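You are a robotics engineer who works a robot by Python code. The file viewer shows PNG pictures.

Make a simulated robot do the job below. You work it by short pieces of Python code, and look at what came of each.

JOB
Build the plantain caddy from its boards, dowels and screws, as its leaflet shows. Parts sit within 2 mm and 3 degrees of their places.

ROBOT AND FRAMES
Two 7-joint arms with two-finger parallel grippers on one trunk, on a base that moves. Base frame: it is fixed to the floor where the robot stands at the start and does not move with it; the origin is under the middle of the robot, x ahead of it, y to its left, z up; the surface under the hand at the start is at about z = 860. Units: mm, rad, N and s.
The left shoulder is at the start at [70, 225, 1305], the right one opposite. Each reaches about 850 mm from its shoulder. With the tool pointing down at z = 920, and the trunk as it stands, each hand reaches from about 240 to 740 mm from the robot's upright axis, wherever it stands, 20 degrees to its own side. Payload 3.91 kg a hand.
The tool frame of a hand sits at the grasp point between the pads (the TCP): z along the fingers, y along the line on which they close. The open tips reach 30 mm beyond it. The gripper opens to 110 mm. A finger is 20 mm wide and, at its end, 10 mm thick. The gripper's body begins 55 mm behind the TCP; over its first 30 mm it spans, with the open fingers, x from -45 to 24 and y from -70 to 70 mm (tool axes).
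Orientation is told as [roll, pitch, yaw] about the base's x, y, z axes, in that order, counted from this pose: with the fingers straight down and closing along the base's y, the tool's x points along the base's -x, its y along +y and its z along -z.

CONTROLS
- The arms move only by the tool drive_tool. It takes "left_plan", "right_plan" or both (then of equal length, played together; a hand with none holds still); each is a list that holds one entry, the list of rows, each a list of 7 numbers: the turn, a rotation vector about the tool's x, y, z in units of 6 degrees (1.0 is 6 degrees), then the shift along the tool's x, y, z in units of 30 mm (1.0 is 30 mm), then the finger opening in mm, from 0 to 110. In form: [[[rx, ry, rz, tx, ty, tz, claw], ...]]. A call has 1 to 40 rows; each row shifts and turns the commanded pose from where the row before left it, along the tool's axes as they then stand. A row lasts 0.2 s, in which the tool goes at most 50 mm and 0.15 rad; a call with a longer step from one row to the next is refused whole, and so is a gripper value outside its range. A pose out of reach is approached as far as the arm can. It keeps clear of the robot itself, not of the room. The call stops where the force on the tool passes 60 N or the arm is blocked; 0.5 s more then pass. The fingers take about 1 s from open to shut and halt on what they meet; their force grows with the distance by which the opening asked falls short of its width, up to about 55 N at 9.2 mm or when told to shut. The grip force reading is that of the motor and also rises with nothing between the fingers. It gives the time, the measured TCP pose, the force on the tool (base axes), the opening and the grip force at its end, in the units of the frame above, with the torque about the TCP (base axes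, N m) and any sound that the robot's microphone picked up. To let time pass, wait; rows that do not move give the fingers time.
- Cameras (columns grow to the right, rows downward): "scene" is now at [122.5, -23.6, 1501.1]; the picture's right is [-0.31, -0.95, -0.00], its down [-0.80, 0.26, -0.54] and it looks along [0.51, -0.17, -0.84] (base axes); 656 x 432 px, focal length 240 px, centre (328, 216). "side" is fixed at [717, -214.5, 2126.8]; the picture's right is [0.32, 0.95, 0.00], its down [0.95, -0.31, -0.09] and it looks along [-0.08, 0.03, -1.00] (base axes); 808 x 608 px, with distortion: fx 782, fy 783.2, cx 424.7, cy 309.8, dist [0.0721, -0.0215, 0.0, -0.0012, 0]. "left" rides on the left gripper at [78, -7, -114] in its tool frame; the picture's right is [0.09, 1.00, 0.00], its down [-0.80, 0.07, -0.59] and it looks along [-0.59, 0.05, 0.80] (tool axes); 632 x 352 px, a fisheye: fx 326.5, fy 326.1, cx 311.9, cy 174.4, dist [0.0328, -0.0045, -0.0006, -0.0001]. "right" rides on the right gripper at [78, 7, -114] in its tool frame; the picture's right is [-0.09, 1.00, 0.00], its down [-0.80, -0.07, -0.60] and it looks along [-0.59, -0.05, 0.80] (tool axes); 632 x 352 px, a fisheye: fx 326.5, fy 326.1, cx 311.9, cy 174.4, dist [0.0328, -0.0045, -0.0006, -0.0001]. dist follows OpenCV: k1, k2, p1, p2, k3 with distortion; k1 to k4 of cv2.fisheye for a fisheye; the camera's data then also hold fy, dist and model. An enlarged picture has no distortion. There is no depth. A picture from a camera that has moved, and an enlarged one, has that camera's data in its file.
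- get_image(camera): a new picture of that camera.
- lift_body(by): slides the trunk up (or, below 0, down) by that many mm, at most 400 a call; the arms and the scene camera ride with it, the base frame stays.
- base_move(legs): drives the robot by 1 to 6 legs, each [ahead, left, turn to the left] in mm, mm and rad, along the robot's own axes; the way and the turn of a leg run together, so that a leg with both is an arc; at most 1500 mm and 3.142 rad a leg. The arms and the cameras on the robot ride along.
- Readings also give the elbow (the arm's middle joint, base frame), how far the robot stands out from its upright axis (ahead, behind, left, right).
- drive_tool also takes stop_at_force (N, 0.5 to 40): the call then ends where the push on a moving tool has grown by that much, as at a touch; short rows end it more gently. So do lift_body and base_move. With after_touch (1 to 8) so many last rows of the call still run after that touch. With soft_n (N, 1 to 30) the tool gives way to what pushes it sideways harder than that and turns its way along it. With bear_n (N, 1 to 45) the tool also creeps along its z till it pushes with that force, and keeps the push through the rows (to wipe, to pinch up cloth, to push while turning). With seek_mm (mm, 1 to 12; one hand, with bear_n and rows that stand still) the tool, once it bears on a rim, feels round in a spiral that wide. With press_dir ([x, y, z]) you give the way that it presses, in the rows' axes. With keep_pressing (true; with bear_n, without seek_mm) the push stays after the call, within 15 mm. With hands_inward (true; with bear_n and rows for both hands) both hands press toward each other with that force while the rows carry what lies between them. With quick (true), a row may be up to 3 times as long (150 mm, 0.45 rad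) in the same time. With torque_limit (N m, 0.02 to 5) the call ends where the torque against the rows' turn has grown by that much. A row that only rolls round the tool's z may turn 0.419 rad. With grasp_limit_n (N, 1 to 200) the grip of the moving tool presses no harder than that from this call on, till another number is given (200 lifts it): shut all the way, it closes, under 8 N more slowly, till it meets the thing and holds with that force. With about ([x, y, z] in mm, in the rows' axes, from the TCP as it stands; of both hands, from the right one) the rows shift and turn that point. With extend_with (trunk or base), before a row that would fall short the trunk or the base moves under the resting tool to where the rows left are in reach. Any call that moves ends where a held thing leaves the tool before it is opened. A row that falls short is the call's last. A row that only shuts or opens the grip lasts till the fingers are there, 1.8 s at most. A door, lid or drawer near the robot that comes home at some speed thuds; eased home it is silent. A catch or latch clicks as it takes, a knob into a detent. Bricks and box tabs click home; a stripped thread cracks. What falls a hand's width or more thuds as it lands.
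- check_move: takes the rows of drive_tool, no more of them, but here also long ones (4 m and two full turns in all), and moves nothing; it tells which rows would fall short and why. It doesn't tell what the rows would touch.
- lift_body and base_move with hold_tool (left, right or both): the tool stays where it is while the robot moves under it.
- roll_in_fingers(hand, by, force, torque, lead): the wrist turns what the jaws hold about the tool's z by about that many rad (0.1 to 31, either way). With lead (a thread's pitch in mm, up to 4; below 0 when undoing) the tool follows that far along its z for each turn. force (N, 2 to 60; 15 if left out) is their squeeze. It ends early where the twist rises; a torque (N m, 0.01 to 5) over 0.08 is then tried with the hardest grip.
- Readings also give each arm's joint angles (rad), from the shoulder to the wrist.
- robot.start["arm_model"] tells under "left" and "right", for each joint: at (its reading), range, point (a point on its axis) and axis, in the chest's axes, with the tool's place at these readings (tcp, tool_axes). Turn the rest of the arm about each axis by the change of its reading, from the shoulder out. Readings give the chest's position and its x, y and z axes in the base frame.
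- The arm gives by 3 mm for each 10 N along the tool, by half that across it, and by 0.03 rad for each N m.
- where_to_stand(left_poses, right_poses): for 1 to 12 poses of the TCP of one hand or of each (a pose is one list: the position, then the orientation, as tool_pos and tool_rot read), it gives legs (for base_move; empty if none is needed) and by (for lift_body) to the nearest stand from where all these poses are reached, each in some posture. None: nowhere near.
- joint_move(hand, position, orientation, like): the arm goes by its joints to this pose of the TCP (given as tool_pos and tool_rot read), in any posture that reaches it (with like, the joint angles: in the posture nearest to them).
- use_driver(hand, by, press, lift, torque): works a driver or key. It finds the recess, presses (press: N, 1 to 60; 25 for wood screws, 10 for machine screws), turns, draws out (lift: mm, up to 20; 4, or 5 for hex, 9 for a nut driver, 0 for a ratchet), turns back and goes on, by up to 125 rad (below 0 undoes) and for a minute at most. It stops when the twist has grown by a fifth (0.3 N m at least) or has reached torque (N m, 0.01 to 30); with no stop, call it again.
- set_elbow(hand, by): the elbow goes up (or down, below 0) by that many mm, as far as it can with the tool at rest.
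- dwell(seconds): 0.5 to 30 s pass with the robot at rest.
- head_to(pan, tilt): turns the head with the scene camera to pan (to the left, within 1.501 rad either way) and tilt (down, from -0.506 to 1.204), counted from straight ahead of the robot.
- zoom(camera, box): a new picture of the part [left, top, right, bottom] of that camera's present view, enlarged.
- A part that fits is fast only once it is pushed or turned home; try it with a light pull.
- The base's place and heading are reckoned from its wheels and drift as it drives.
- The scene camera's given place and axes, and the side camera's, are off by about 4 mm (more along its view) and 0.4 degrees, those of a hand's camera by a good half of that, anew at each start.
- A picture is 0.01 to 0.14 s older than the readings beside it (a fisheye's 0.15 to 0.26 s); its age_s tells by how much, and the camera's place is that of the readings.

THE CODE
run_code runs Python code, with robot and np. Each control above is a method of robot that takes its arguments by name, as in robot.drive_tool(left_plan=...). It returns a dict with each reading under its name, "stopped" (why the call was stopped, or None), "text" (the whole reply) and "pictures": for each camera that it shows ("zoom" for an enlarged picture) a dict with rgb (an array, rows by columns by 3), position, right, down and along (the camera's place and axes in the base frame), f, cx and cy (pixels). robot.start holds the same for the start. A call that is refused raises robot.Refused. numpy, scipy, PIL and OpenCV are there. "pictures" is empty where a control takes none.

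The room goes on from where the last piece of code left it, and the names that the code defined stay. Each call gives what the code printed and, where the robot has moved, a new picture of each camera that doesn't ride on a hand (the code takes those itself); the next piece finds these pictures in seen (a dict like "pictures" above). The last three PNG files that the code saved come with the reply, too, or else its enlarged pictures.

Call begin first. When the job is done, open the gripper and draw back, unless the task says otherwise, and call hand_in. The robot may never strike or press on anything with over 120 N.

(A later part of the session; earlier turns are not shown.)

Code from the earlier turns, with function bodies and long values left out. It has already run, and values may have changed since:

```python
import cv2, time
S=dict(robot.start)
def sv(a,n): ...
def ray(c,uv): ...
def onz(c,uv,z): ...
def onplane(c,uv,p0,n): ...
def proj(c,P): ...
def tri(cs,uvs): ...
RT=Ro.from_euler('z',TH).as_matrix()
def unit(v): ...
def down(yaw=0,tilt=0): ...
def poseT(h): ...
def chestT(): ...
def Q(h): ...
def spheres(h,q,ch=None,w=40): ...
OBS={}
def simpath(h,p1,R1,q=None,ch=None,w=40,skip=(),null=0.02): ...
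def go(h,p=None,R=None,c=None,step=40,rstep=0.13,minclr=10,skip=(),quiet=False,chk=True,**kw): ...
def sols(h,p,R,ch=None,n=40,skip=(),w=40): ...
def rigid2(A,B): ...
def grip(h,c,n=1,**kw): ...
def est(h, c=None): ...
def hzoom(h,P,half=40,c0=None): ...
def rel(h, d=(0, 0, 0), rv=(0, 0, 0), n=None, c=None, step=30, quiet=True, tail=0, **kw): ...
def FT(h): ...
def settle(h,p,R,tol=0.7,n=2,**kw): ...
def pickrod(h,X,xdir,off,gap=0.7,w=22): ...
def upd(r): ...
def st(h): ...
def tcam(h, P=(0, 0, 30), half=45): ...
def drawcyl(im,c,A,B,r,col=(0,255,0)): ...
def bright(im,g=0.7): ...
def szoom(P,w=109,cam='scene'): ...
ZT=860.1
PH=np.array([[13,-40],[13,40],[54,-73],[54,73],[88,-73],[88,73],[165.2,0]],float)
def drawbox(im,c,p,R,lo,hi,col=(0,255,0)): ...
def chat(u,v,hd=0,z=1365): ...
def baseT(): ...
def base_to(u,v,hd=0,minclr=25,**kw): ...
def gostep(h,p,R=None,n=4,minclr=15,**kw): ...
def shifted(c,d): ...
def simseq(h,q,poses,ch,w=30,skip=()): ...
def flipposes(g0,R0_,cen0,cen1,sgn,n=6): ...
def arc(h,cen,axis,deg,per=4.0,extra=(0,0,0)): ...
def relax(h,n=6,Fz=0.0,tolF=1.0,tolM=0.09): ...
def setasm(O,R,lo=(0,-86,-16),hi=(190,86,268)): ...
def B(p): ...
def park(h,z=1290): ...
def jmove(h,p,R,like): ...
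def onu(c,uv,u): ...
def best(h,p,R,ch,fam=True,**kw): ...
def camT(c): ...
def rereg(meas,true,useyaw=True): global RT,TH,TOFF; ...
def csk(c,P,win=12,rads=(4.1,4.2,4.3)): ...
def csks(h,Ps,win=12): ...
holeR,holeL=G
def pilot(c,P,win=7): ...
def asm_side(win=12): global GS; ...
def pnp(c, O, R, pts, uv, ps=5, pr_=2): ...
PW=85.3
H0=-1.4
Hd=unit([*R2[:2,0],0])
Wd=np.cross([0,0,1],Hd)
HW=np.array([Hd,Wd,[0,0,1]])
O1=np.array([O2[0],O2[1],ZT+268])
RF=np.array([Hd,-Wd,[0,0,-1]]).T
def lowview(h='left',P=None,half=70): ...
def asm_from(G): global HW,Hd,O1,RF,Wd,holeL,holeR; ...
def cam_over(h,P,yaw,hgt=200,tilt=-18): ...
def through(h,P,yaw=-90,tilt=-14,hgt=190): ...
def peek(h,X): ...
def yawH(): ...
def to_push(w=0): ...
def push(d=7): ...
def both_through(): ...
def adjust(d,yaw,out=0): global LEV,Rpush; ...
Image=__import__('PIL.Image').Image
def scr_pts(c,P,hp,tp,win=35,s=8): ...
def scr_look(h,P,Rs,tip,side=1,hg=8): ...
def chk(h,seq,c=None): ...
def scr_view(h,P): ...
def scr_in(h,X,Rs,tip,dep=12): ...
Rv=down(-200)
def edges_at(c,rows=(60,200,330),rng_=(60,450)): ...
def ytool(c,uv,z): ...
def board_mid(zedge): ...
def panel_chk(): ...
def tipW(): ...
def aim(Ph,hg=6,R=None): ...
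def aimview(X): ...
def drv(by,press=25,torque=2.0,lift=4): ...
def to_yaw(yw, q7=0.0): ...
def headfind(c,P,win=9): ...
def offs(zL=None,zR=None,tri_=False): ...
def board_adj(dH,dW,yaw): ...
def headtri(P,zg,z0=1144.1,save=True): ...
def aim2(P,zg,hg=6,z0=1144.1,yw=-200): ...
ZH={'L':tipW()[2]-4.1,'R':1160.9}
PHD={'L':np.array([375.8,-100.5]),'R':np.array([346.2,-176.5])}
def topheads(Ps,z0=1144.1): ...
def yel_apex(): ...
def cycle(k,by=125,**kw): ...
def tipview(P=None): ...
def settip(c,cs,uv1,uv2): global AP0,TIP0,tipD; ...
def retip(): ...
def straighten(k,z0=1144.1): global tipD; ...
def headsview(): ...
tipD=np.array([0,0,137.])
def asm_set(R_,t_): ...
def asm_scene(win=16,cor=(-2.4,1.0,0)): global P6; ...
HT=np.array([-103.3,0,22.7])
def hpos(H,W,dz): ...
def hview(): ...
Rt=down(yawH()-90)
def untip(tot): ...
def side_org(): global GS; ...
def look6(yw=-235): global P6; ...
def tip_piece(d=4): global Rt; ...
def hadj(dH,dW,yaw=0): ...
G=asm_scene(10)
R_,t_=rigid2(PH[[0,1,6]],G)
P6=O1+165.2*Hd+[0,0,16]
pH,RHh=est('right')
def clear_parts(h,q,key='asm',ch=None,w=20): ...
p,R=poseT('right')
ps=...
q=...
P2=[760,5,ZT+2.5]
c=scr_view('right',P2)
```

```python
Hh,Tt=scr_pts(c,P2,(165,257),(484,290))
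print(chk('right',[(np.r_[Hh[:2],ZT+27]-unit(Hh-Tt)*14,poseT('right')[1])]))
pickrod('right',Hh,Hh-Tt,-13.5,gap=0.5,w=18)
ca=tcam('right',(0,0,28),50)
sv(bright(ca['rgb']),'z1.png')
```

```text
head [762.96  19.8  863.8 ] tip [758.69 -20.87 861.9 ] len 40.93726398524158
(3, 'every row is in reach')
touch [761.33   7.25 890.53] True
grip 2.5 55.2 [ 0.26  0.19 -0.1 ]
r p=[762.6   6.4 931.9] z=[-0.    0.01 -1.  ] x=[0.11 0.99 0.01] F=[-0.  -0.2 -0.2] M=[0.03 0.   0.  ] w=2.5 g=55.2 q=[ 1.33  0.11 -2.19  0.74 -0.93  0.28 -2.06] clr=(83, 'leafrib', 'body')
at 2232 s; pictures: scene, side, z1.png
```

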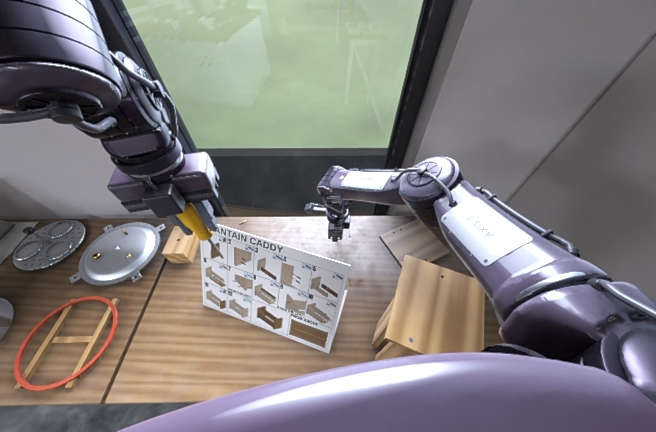

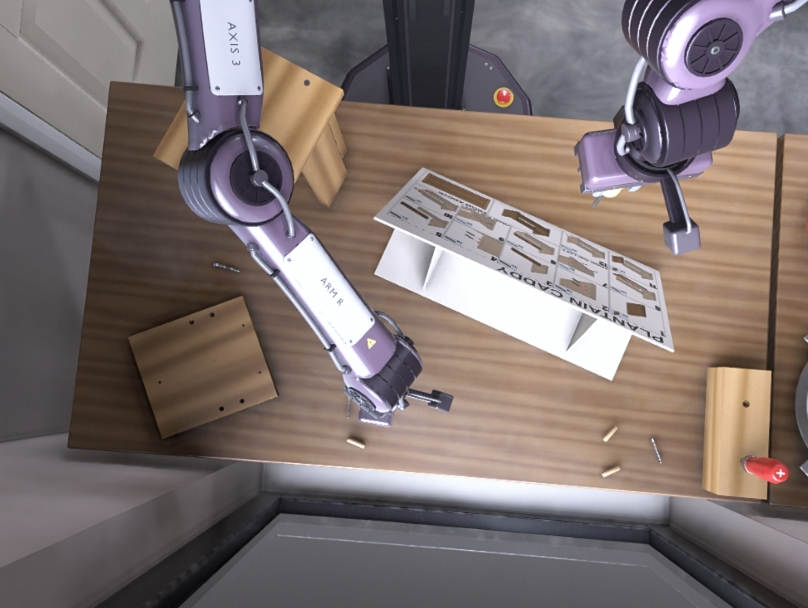

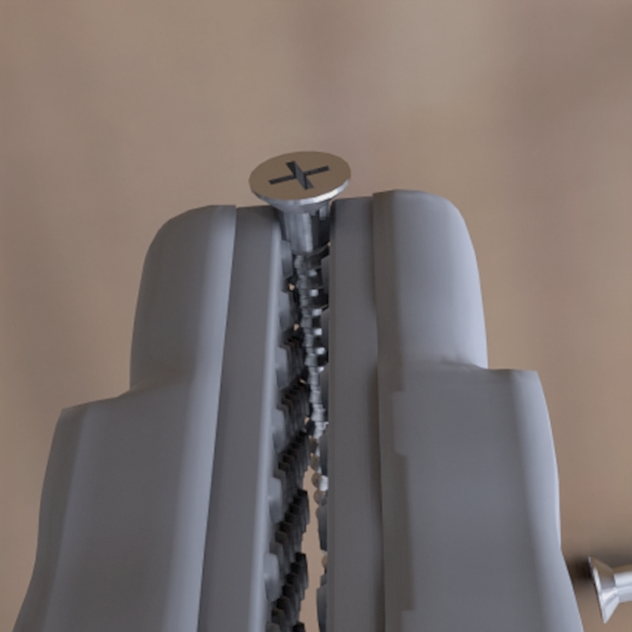

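```python
hd_=onplane(ca,(300,175),[0,0,26.8],[0,0,1]);print(hd_);tipS=np.array([hd_[0]-40,0,28.5])
gostep('right',[720,-40,1230],down(255),n=3)
for bs in[baseT(),(120,0,-13),(130,0,0)]:
  for a in(45,55):
    RS=down(yawH()+90+a+180,-90);print(bs,a)
    s=sols('right',P6+[0,0,-12]-RS@tipS,RS,chat(*bs,1434),n=25,skip=('asm',))
    for m,q,c in s[:3]: print('    ',round(m,2),q,c,clear_parts('right',q,ch=chat(*bs,1434)))
Image.new('RGB',(8,8)).save('z0.png')
```

```text
[13.49  0.   26.8 ]
r p=[ 720.3  -41.7 1227.1] z=[ 0.01  0.01 -1.  ] x=[0.26 0.96 0.01] F=[-0.  -0.2  0.3] M=[ 0.01 -0.02  0.  ] w=2.5 g=54.3 q=[ 2.06  0.52 -2.12  1.57 -1.28  0.41 -1.72] clr=(133, 'back', 'body')
(np.float64(158.67356069564173), np.float64(42.42006339431126), np.float64(9.493858050530312)) 45
     0.29 [ 0.89  1.41 -1.9   1.48  1.17  1.69 -1.41] (132, 'wall', 'upper') {'upper': 211, 'fore': 76, 'wrist': 79, 'wrist2': 46, 'body': 6, 'cam': 97, 'blk': 31, 'fing': 4}
     0.09 [-1.06  1.72  0.12  1.62  0.14  1.62 -2.37] (129, 'wall', 'upper') {'upper': 224, 'fore': 94, 'wrist': 92, 'wrist2': 46, 'body': 6, 'cam': 97, 'blk': 31, 'fing': 4}
     0.02 [ 1.74  1.31 -2.55  1.51 -1.03  1.66  2.88] (145, 'wall', 'upper') {'upper': 221, 'fore': 112, 'wrist': 92, 'wrist2': 46, 'body': 5, 'cam': 96, 'blk': 31, 'fing': 4}
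(np.float64(158.67356069564173), np.float64(42.42006339431126), np.float64(9.493858050530312)) 55
     0.12 [ 0.74  1.34 -1.64  1.42  1.06  1.88 -1.4 ] (139, 'wall', 'upper') {'upper': 200, 'fore': 68, 'wrist': 71, 'wrist2': 60, 'body': 15, 'cam': 107, 'blk': 44, 'fing': 4}
(120, 0, -13) 45
     0.39 [ 1.35  0.79 -2.08  1.29  0.07  1.62 -2.18] (104, 'wall', 'upper') {'upper': 242, 'fore': 91, 'wrist': 92, 'wrist2': 46, 'body': 6, 'cam': 97, 'blk': 31, 'fing': 4}
     0.38 [ 1.3   0.78 -2.08  1.26  0.46  1.63 -1.83] (106, 'wall', 'upper') {'upper': 236, 'fore': 85, 'wrist': 88, 'wrist2': 46, 'body': 6, 'cam': 97, 'blk': 31, 'fing': 4}
     0.32 [ 1.16  0.74 -1.97  1.16  0.94  1.69 -1.37] (117, 'wall', 'upper') {'upper': 221, 'fore': 76, 'wrist': 79, 'wrist2': 46, 'body': 6, 'cam': 97, 'blk': 31, 'fing': 4}
(120, 0, -13) 55
     0.18 [ 1.24  0.66 -2.    1.1   0.54  1.83 -1.71] (130, 'wall', 'upper') {'upper': 218, 'fore': 75, 'wrist': 78, 'wrist2': 60, 'body': 15, 'cam': 107, 'blk': 44, 'fing': 4}
     0.08 [ 1.09  0.64 -1.8   1.03  0.84  1.93 -1.35] (139, 'wall', 'upper') {'upper': 196, 'fore': 65, 'wrist': 68, 'wrist2': 60, 'body': 15, 'cam': 107, 'blk': 44, 'fing': 4}
     0.02 [ 1.54  0.36 -2.46  1.   -0.92  1.99  2.98] (188, 'leaf', 'fing') {'upper': 224, 'fore': 100, 'wrist': 104, 'wrist2': 60, 'body': 15, 'cam': 107, 'blk': 44, 'fing': 4}
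(130, 0, 0) 45
     0.36 [ 1.25  1.07 -2.21  1.38  1.09  1.57 -1.4 ] (101, 'wall', 'upper') {'upper': 226, 'fore': 85, 'wrist': 88, 'wrist2': 46, 'body': 6, 'cam': 97, 'blk': 31, 'fing': 4}
     0.31 [ 1.44  1.15 -2.25  1.51  0.23  1.55 -2.15] (89, 'wall', 'upper') {'upper': 234, 'fore': 95, 'wrist': 92, 'wrist2': 46, 'body': 6, 'cam': 97, 'blk': 31, 'fing': 4}
     0.12 [ 1.36  0.97 -1.99  1.31 -1.34  1.61  2.77] (120, 'wall', 'upper') {'upper': 226, 'fore': 118, 'wrist': 92, 'wrist2': 46, 'body': 6, 'cam': 97, 'blk': 31, 'fing': 4}
(130, 0, 0) 55
     0.27 [ 1.46  1.02 -2.29  1.41  0.24  1.69 -2.15] (109, 'wall', 'upper') {'upper': 231, 'fore': 92, 'wrist': 95, 'wrist2': 60, 'body': 15, 'cam': 107, 'blk': 44, 'fing': 4}
     0.21 [ 1.11  1.01 -1.95  1.29  0.98  1.79 -1.38] (113, 'wall', 'upper') {'upper': 212, 'fore': 75, 'wrist': 78, 'wrist2': 60, 'body': 15, 'cam': 107, 'blk': 44, 'fing': 4}
     0.11 [ 1.6   0.75 -2.45  1.27 -1.07  1.83  2.82] (162, 'wall', 'upper') {'upper': 230, 'fore': 114, 'wrist': 104, 'wrist2': 60, 'body': 15, 'cam': 107, 'blk': 44, 'fing': 4}
at 2236 s; pictures: scene, side, z0.png
```

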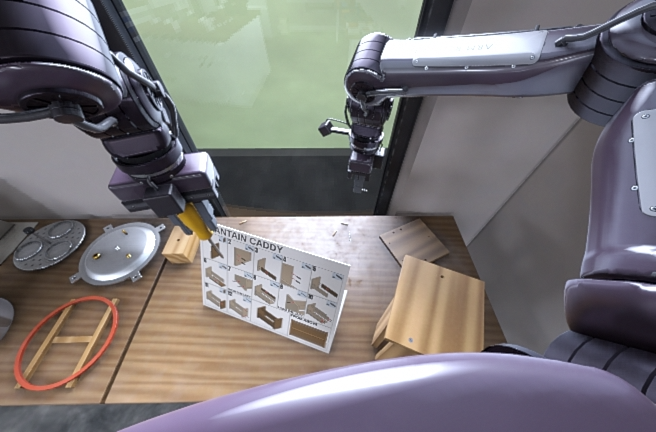

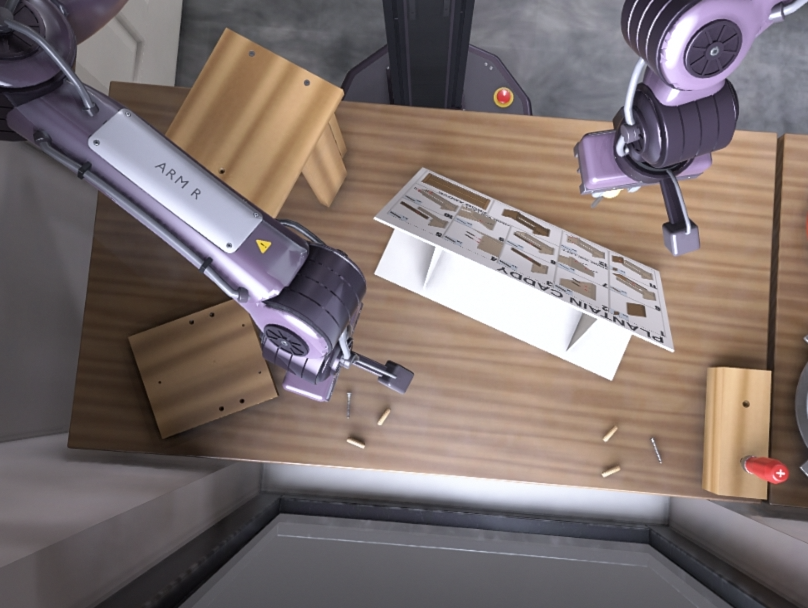

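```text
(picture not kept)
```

```python
go('right',[680,-130,1250],down(270),quiet=True)
base_to(120,0,-13)
G=asm_scene(16);R_,t_=rigid2(PH[[0,1,6]],G);asm_set(R_,t_);setasm(O1,RF,lo=(-2,-86,-16));P6=O1+165.2*Hd+[0,0,16];print(P6,yawH())
RS=down(yawH()+90+50+180,-90)
ps=[([570,-300,1250],down(285,-40)),(P6+[0,0,50]-RS@tipS+40*RS[:,1],RS)]
print(st('right'));print(simseq('right',Q('right'),ps,chestT(),w=5),chk('right',ps+[(P6+[0,0,-12]-RS@tipS,RS)]))
```

```text
base [123.7   1.7 -12. ] (102, 'asm', 'fing', 'right') None
[[ 351.04 -179.21 1144.1 ]
 [ 383.72 -106.26 1144.1 ]
 [ 506.5  -204.97 1144.1 ]] [3.9, 4.0, 3.5]
[ 503.97 -203.92 1144.1 ] -24.103549219893097
r p=[ 540.2 -354.4 1252.4] z=[-0.01  0.   -1.  ] x=[ 0.37  0.93 -0.  ] F=[-0.3 -0.5  0.4] M=[ 0.05 -0.02 -0.02] w=2.5 g=55.6 q=[ 2.25  0.8  -2.22  1.81 -1.34  0.41 -2.07] clr=(94, 'asm', 'fing')
(array([ 1.49,  0.7 , -2.  ,  1.25, -0.38,  1.69, -2.43]), np.float64(0.0), (65, 'asm', 'body'), np.float64(0.17)) (17, 'every row is in reach')
at 2240 s; pictures: scene, side, z1.png
```

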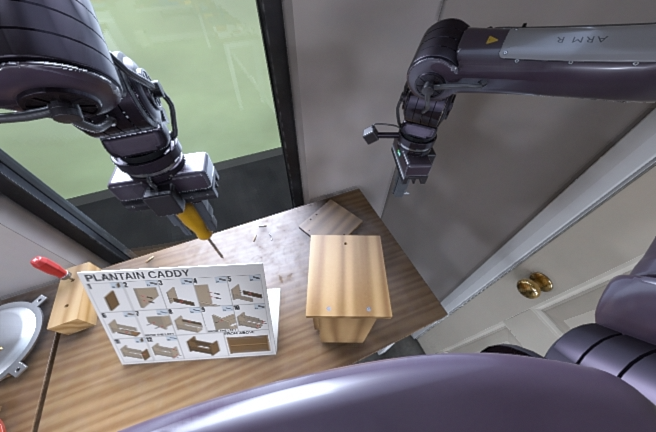

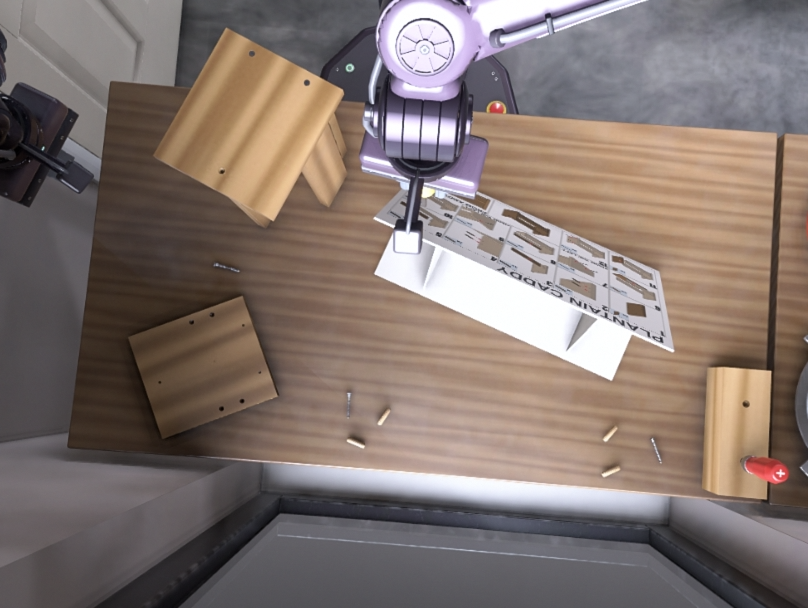

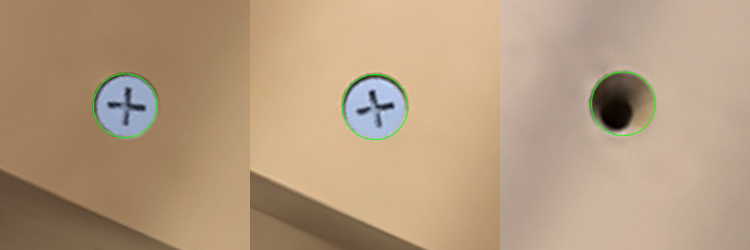

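```python
for p,R in ps: go('right',p,R,quiet=True)
X,c=scr_look('right',P6,RS,tipS,side=1.55,hg=8);print(st('right'))
p,R=est('right');cs=szoom(p+R@tipS+[-15,0,5],60);X2=csk(cs,P6,10)[0];cs['position']=cs['position']+X-X2
sv(drawcyl(bright(cs['rgb']),cs,p+R@(tipS+[40,0,-1.7]),p+R@tipS,2),'z2.png');print(X-X2)
```

```text
hole [ 502.72 -201.   1144.1 ] 4.2 3.7840726375579834 was [ 503.97 -203.92 1144.1 ]
r p=[ 552.7 -209.8 1179.1] z=[-0.44  0.9   0.  ] x=[ 0. -0.  1.] F=[0.1 0.6 0.4] M=[ 0.01 -0.02 -0.01] w=2.5 g=55.0 q=[ 1.45  0.63 -2.05  1.18 -0.46  1.7  -2.59] clr=(28, 'asm', 'fing')
[-3.83  3.83  0.  ]
at 2245 s; pictures: scene, side, z1.png, z2.png
```

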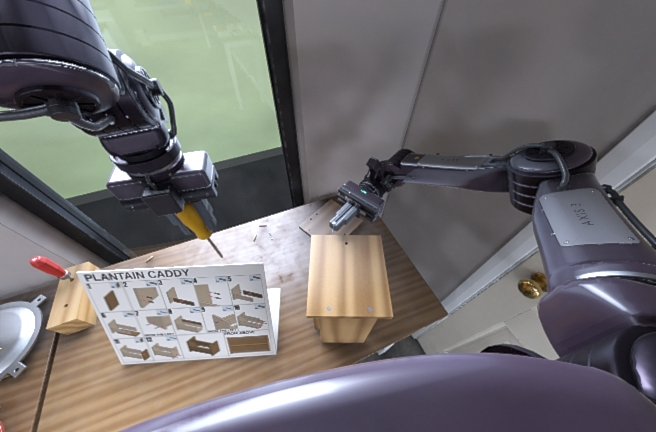

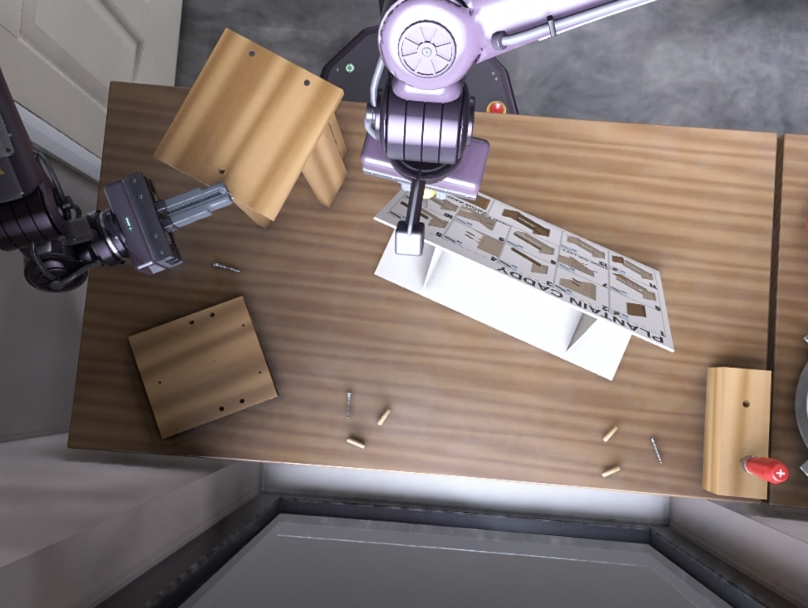

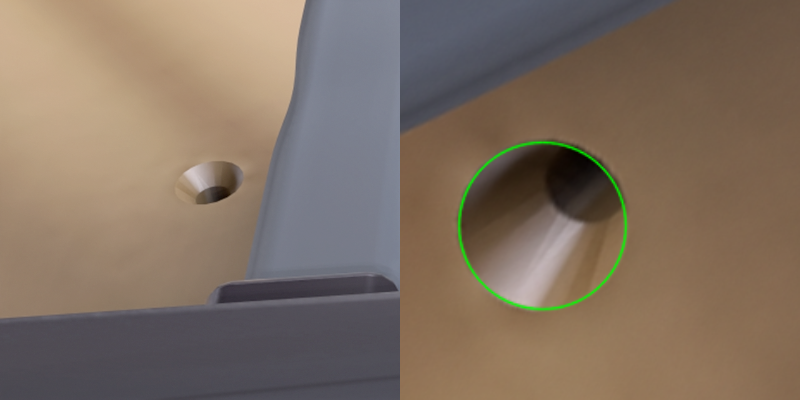

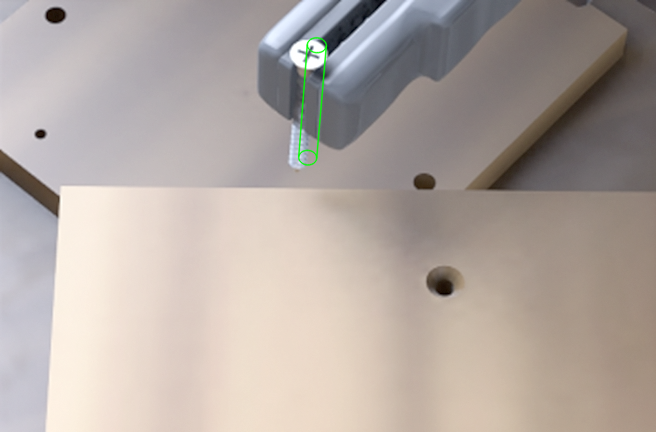

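```python
X6r=np.array([503.7,-203.2,1145.6])
pe,Re=est('right');d=X6r+[0,0,4]-(pe+Re@tipS);rel('right',[d[0],d[1],0],n=5,tail=2);rel('right',[0,0,d[2]],n=2,tail=3)
pe,Re=est('right');print(X6r-(pe+Re@tipS))
cs=szoom(P6+[0,0,5],30);sv(bright(cs['rgb']),'z1.png')
cl=hzoom('left',P6+[0,0,5],14);sv(bright(cl['rgb']),'z2.png')
```

```text
[-0.67  1.04 -4.77]
at 2248 s; pictures: scene, side, z1.png, z2.png
```

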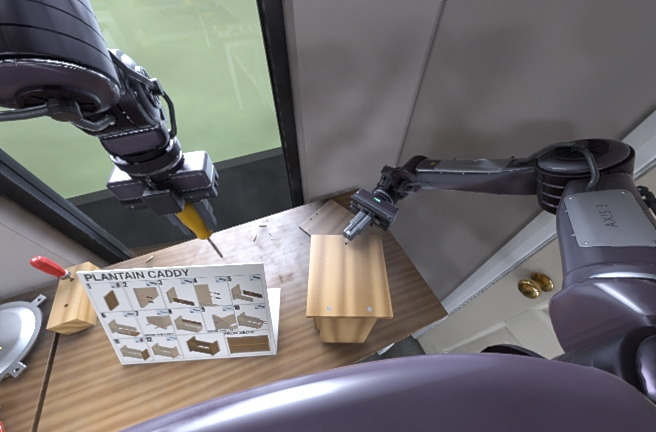

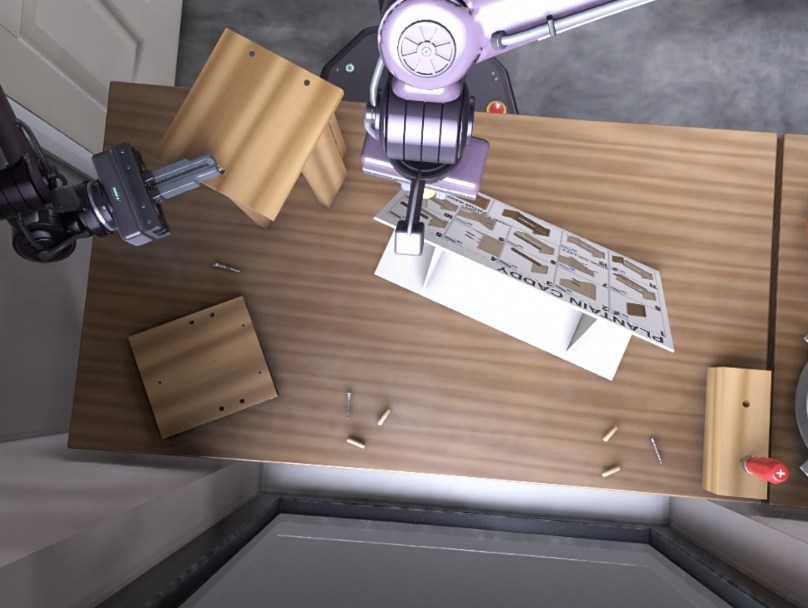

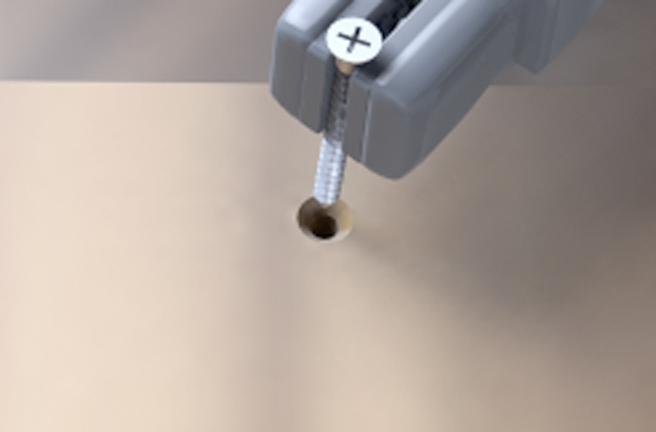

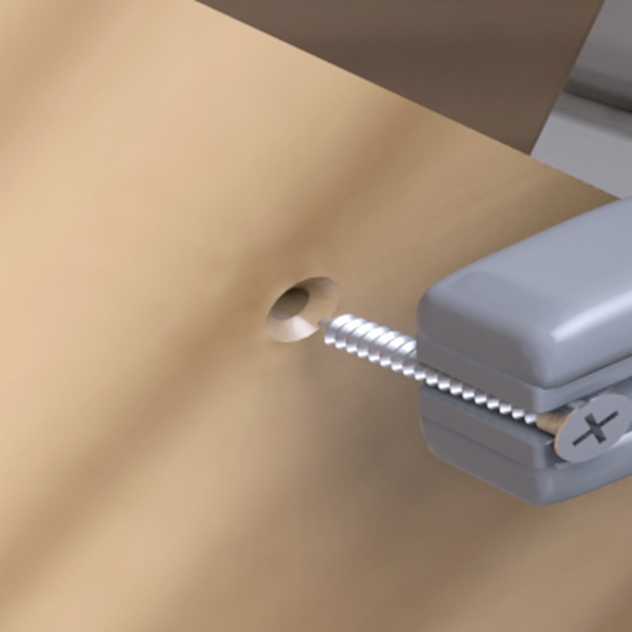

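```python
pe,Re=est('right');T0=pe+Re@tipS
for i in range(12):
    rel('right',[0.5*(i==0),0,-1.5],n=1,tail=3);pe,Re=est('right');F=FT('right');dep=T0[2]-(pe+Re@tipS)[2]-4;print(round(dep,1),F)
    if F[2]>4.5 or dep>10.5: break
if dep>8:
    grip('right',16,3);rel('right',-RS[:,2]*30,n=4,tail=2)
cl=hzoom('left',P6+[0,0,10],14);Y=onz(cl,proj(cl,P6),1144.1)
c=hzoom('right',P6+[0,0,12],40);sv(np.hstack([bright(cl['rgb']),drawcyl(bright(c['rgb']),c,X6r,X6r+[0,0,22.2],2)]),'z1.png');print(asm_side(10))
```

```text
-3.1 [-0.15  0.07 -0.07]
-1.5 [-0.42 -0.   -0.03]
0.8 [-0.13  0.11 -0.3 ]
1.8 [-0.36 -0.16 -0.14]
3.6 [-0.03 -0.   -0.32]
5.3 [-0.21 -0.27  0.15]
6.7 [-0.66 -1.37  0.25]
7.8 [-0.33 -1.69  0.81]
9.4 [-0.97 -1.09  0.74]
10.2 [-0.29 -1.58  0.75]
11.9 [-1.22 -1.1   1.34]
(array([ 350.94, -133.23]), np.float64(-23.69))
at 2261 s; pictures: scene, side, z1.png
```

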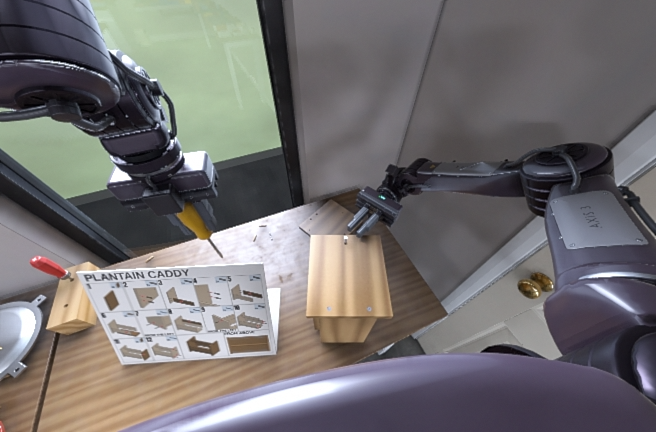

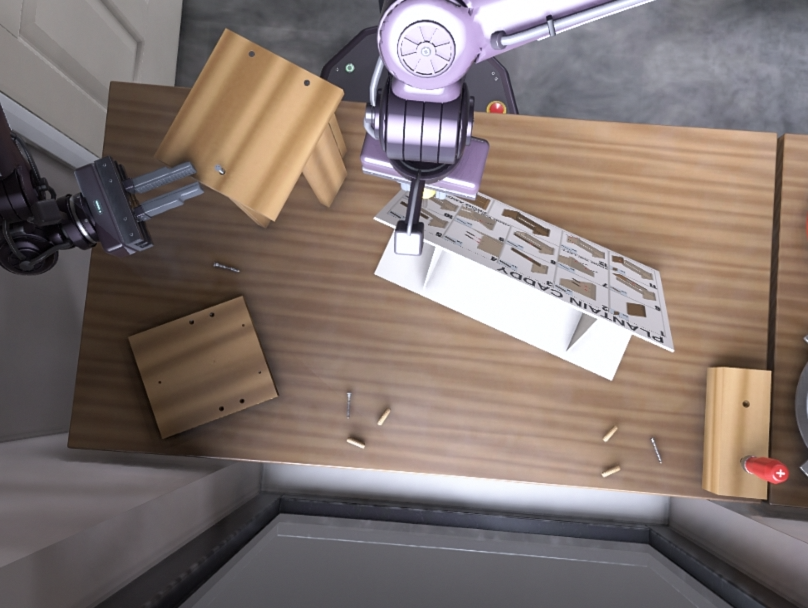

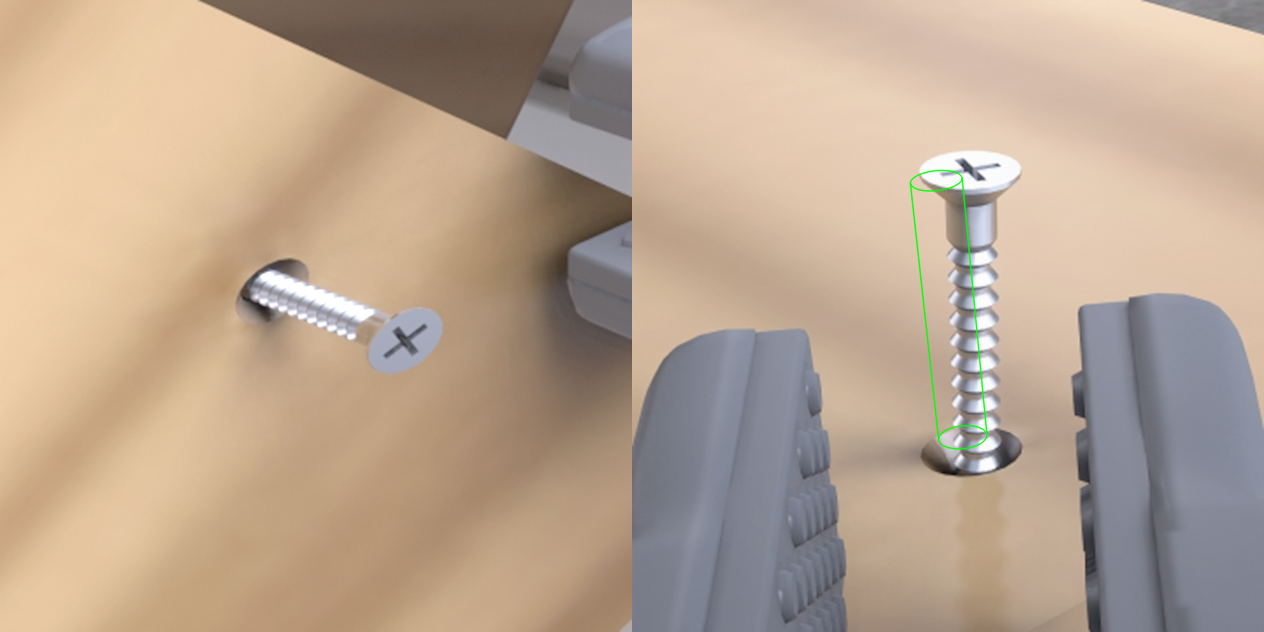

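```python
Yh,e1=tri([cl,c],[(272,291),(971.5-632,452.5)]);Zh,e2=tri([cl,c],[(405,340),(970-632,168)]);print(Yh,e1,Zh,e2,(Zh-Yh)@HW.T)
cs=szoom(P6+[0,0,10],30);sv(bright(cs['rgb']),'z1.png')
c3=szoom(P6+[0,0,10],100,'side');sv(bright(c3['rgb']),'z2.png')
```

```text
[ 505.25 -204.99 1145.41] [0.16 0.16] [ 507.01 -203.81 1169.4 ] [0.1 0.1] [ 1.12  1.8  23.99]
at 2261 s; pictures: z1.png, z2.png
```

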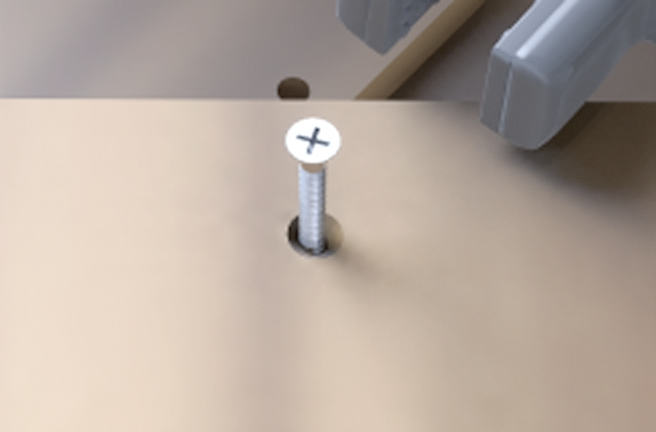

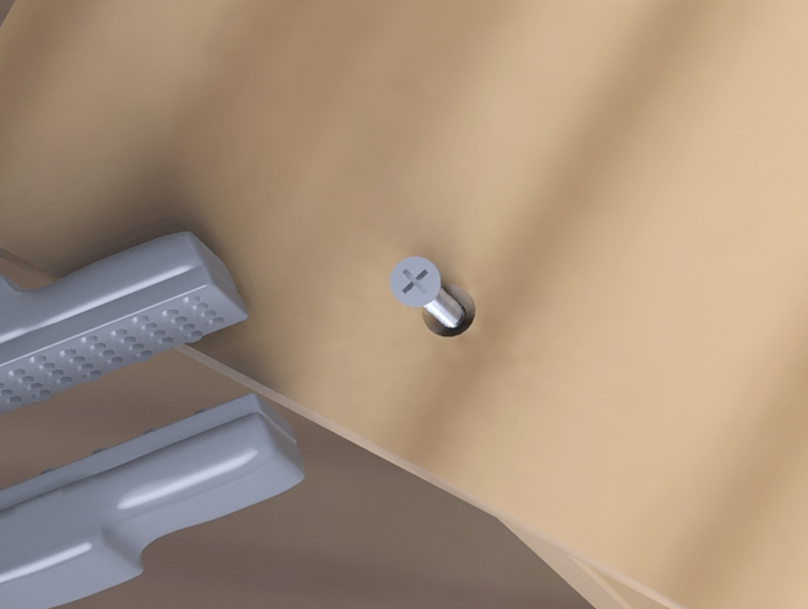

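```python
rel('right',-RS[:,2]*42,n=3);rel('right',[0,0,-70],n=4,tail=2);print(st('right'))
c=hzoom('right',P6+[0,0,-25],60);im=bright(c['rgb']);o=im.copy()
drawbox(o,c,O1,RF,[H0,-PW,-16],[189,PW,0],(255,0,0));drawbox(o,c,O1,RF,[147.7,-8,0],[182.7,8,268])
sv(np.hstack([im,o]),'z1.png');cA=c
```

```text
r p=[ 550.7 -295.4 1090.2] z=[-0.44  0.9  -0.  ] x=[-0.  0.  1.] F=[-0.  -0.3 -0.2] M=[-0.02  0.01 -0.02] w=16.7 g=0.0 q=[ 1.21  0.51 -2.15  0.68 -0.08  1.98 -2.46] clr=(10, 'asm', 'fing')
at 2264 s; pictures: scene, side, z1.png
```

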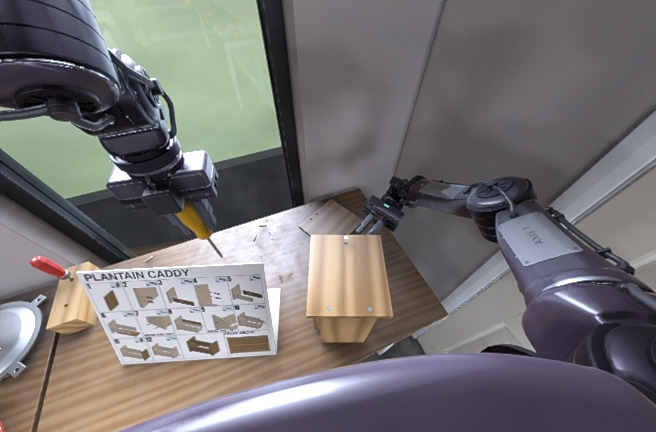

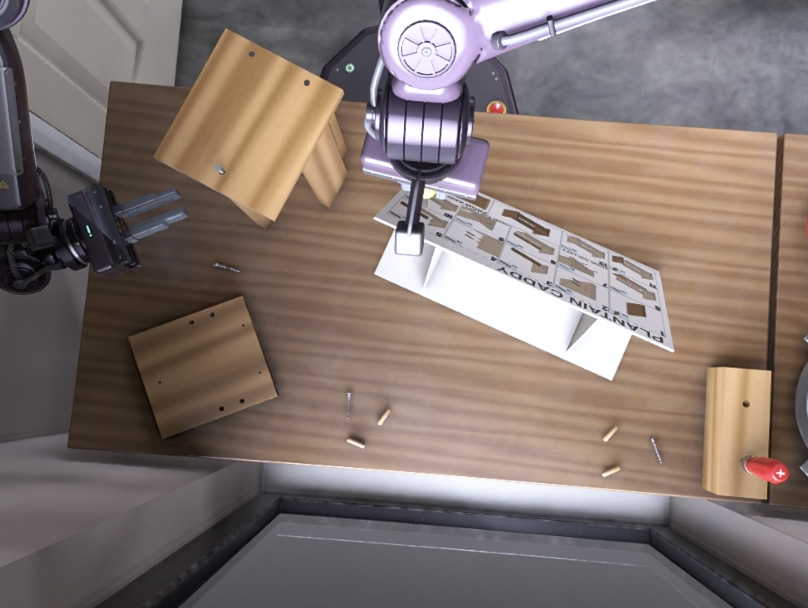

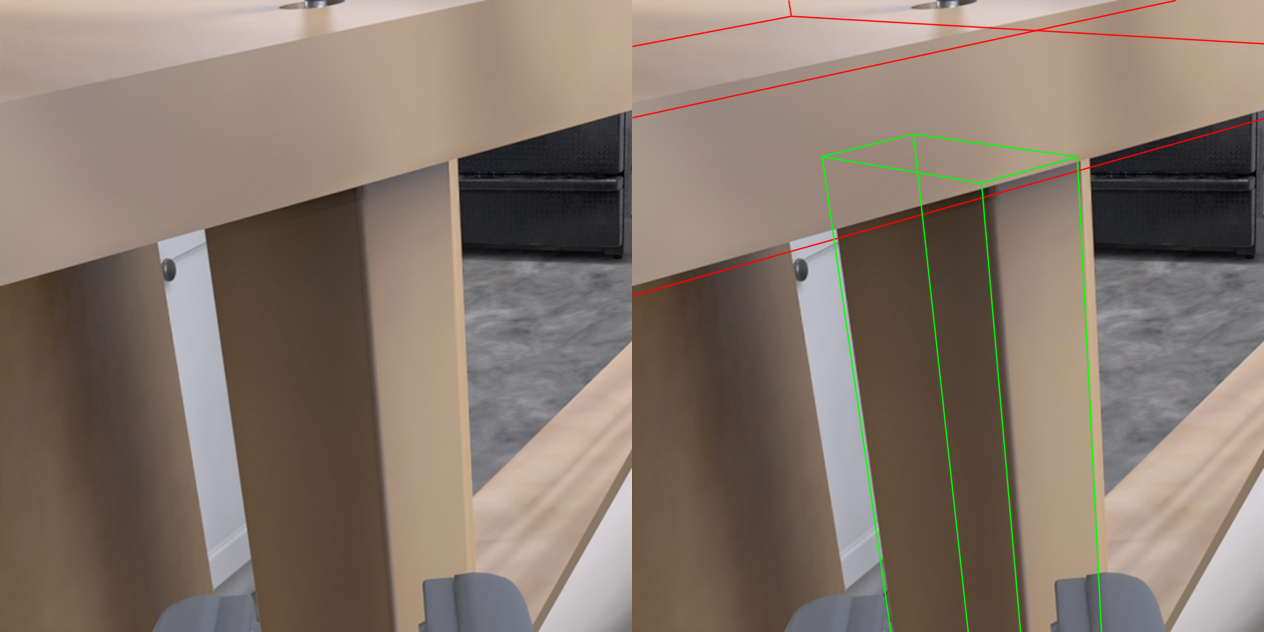

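```python
print(proj(c,P6))
def az(c,uv): d=ray(c,uv)[0];return np.arctan2(d[1],d[0])
cp=c['position'];D=np.linalg.norm((P6-cp)[:2])
def azP(P): d=P-cp;return np.arctan2(d[1],d[0])
off=az(c,(312.5,5))-azP(P6);print('hole',off*D)
for uv,HWc in(((205,232),(147.7,-8)),((252,570),(147.7,-8)),((458,165),(182.7,8)),((473,490),(182.7,8)),((360,195),(182.7,-8)),((391,600),(182.7,-8))):
    Pc=O1+HWc[0]*Hd+HWc[1]*Wd;print(HWc,round((az(c,uv)-azP(Pc)-off)*np.linalg.norm((Pc-cp)[:2]),2))
print('positive = to the left as seen, i.e. along',np.cross([0,0,1],unit((P6-cp)*[1,1,0]))@HW.T)
Image.new('RGB',(8,8)).save('z0.png')
```

```text
[298.74  19.14]
hole -1.912047321345621
(147.7, -8) 1.38
(147.7, -8) 1.59
(182.7, 8) 0.21
(182.7, 8) 0.21
(182.7, -8) 0.53
(182.7, -8) 0.92
positive = to the left as seen, i.e. along [-0.6 -0.8  0. ]
at 2264 s; pictures: z0.png
```

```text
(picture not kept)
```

```python
rel('right',[0,0,70],n=4);go('right',[580,-340,1230],down(270,-50),quiet=True)
PHD['H']=np.array([506.5,-203.5]);ZH['H']=1168.1
def tipview(k,z0=1144.1):
    P=np.r_[PHD[k],ZH[k]+11]+Rv[:,1]*-16
    T=tipW()
    if T[2]<ZH[k]+10: rel('left',[0,0,ZH[k]+12-T[2]],n=2)
    to_yaw(-200)
    if np.linalg.norm((T-P)[:2])>30: go('left',np.r_[P[:2],max(T[2],z0+38)]-Rv@tipD,Rv,quiet=True)
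    go('left',P-Rv@tipD,Rv,quiet=True);rel('left',tail=2)
    T=tipW();c=hzoom('left',T,10);cs=szoom(T,30)
    i1=c['rgb'].copy();i2=bright(cs['rgb']);PL=np.r_[PHD[k],ZH[k]];X1=headfind(c,PL)[0];X2=headfind(cs,PL)[0];cs=dict(cs);cs['position']=cs['position']+X1-X2;PHD[k]=X1[:2]
    for im,cc in((i1,c),(i2,cs)):
        cv2.drawMarker(im,tuple(np.int32(proj(cc,T))),(255,0,0));cv2.drawMarker(im,tuple(np.int32(proj(cc,X1))),(0,255,0));print(proj(cc,T))
    sv(i1,'z1.png');sv(i2,'z2.png');print(X1,X1-X2);return c,cs
c,cs=tipview('H');print(st('left'))
```

```text
[315.54 316.31]
[314.67 201.22]
[ 505.79 -203.64 1168.1 ] [-3.   -0.71  0.  ]
l p=[ 511.5 -189.  1316.7] z=[-0.  0. -1.] x=[ 0.94 -0.34 -0.  ] F=[ 0.3 -0.1 -0.9] M=[-0.02  0.    0.04] w=26.6 g=52.5 q=[ 2.36 -0.12 -1.96  1.53 -1.1   0.79 -0.02] clr=(145, 'asm', 'fing')
at 2273 s; pictures: scene, side, z1.png, z2.png
```

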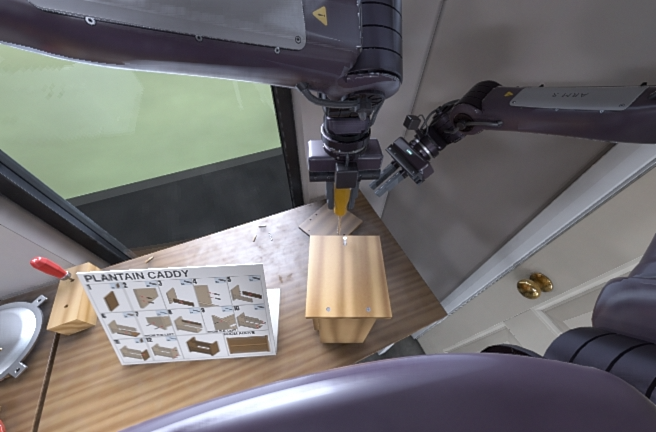

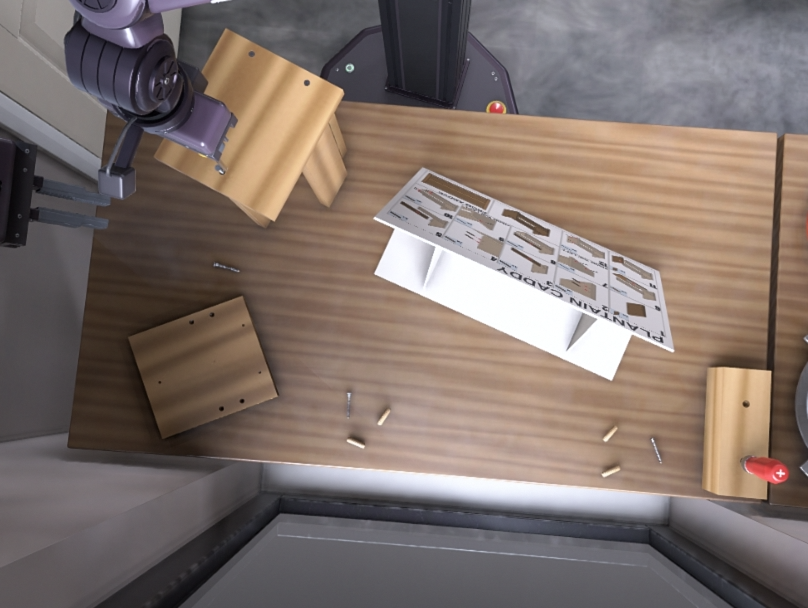

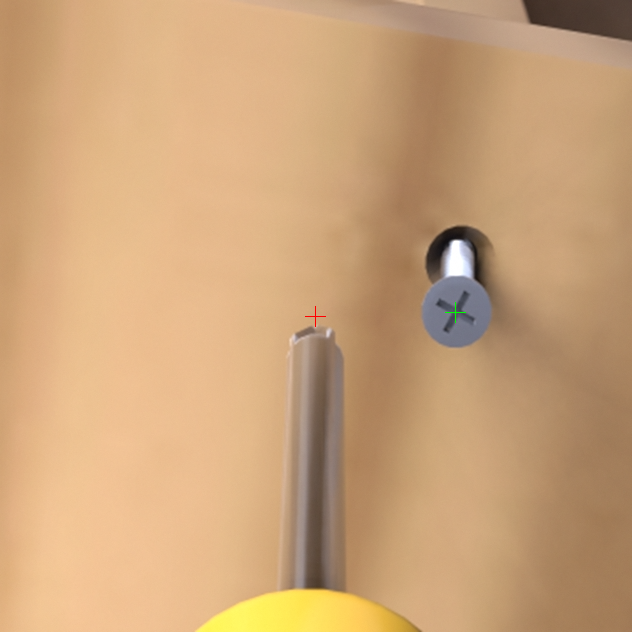

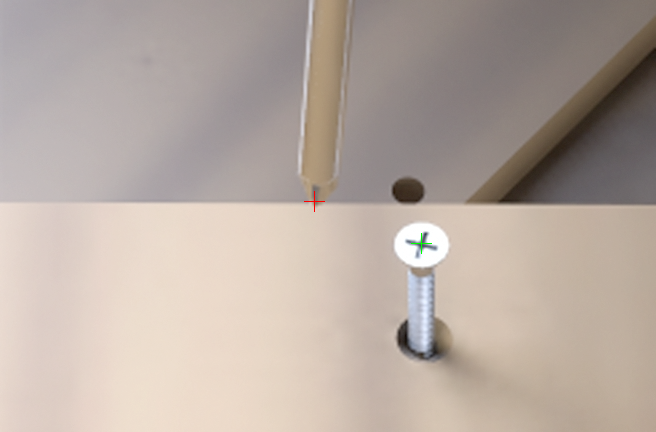

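```python
settip(c,cs,(315,331),(316,203))
Z,Y=aim2(PHD['H'],ZH['H'],hg=4)
r=rel('left',[0,0,-9],n=9,stop_at_force=2.5);rel('left',tail=2);print('touch',tipW(),FT('left'))
def hh():
    cs=szoom(P6+[0,0,10],30);return cs
ims=[bright(hh()['rgb'])[60:360,228:428]]
for i in range(4):
    rel('left',[0,0,-1.0],n=1,tail=3);print(tipW(),FT('left'))
    if FT('left')[2]>7: break
ims.append(bright(hh()['rgb'])[60:360,228:428]);sv(np.hstack(ims).repeat(2,0).repeat(2,1),'z1.png')
```

```text
tip [  0.67  -0.02 136.4 ] [0.01 0.01]
head [ 505.43 -201.86 1168.1 ] 1.32 rel hole [ 1.13  1.91 24.  ]
   err [ 0.68  0.06 -3.3 ] 0.91
touch [ 505.75 -202.58 1165.78] [-0.27  0.43 -0.67]
[ 506.09 -201.75 1164.57] [-0.49 -0.49 -0.57]
[ 506.34 -202.97 1164.36] [ 0.02 -0.1  -0.84]
[ 506.15 -202.94 1164.05] [0.2  0.05 1.02]
[ 506.07 -203.42 1163.65] [0.09 0.15 4.19]
at 2284 s; pictures: scene, side, z2.png, z1.png
```

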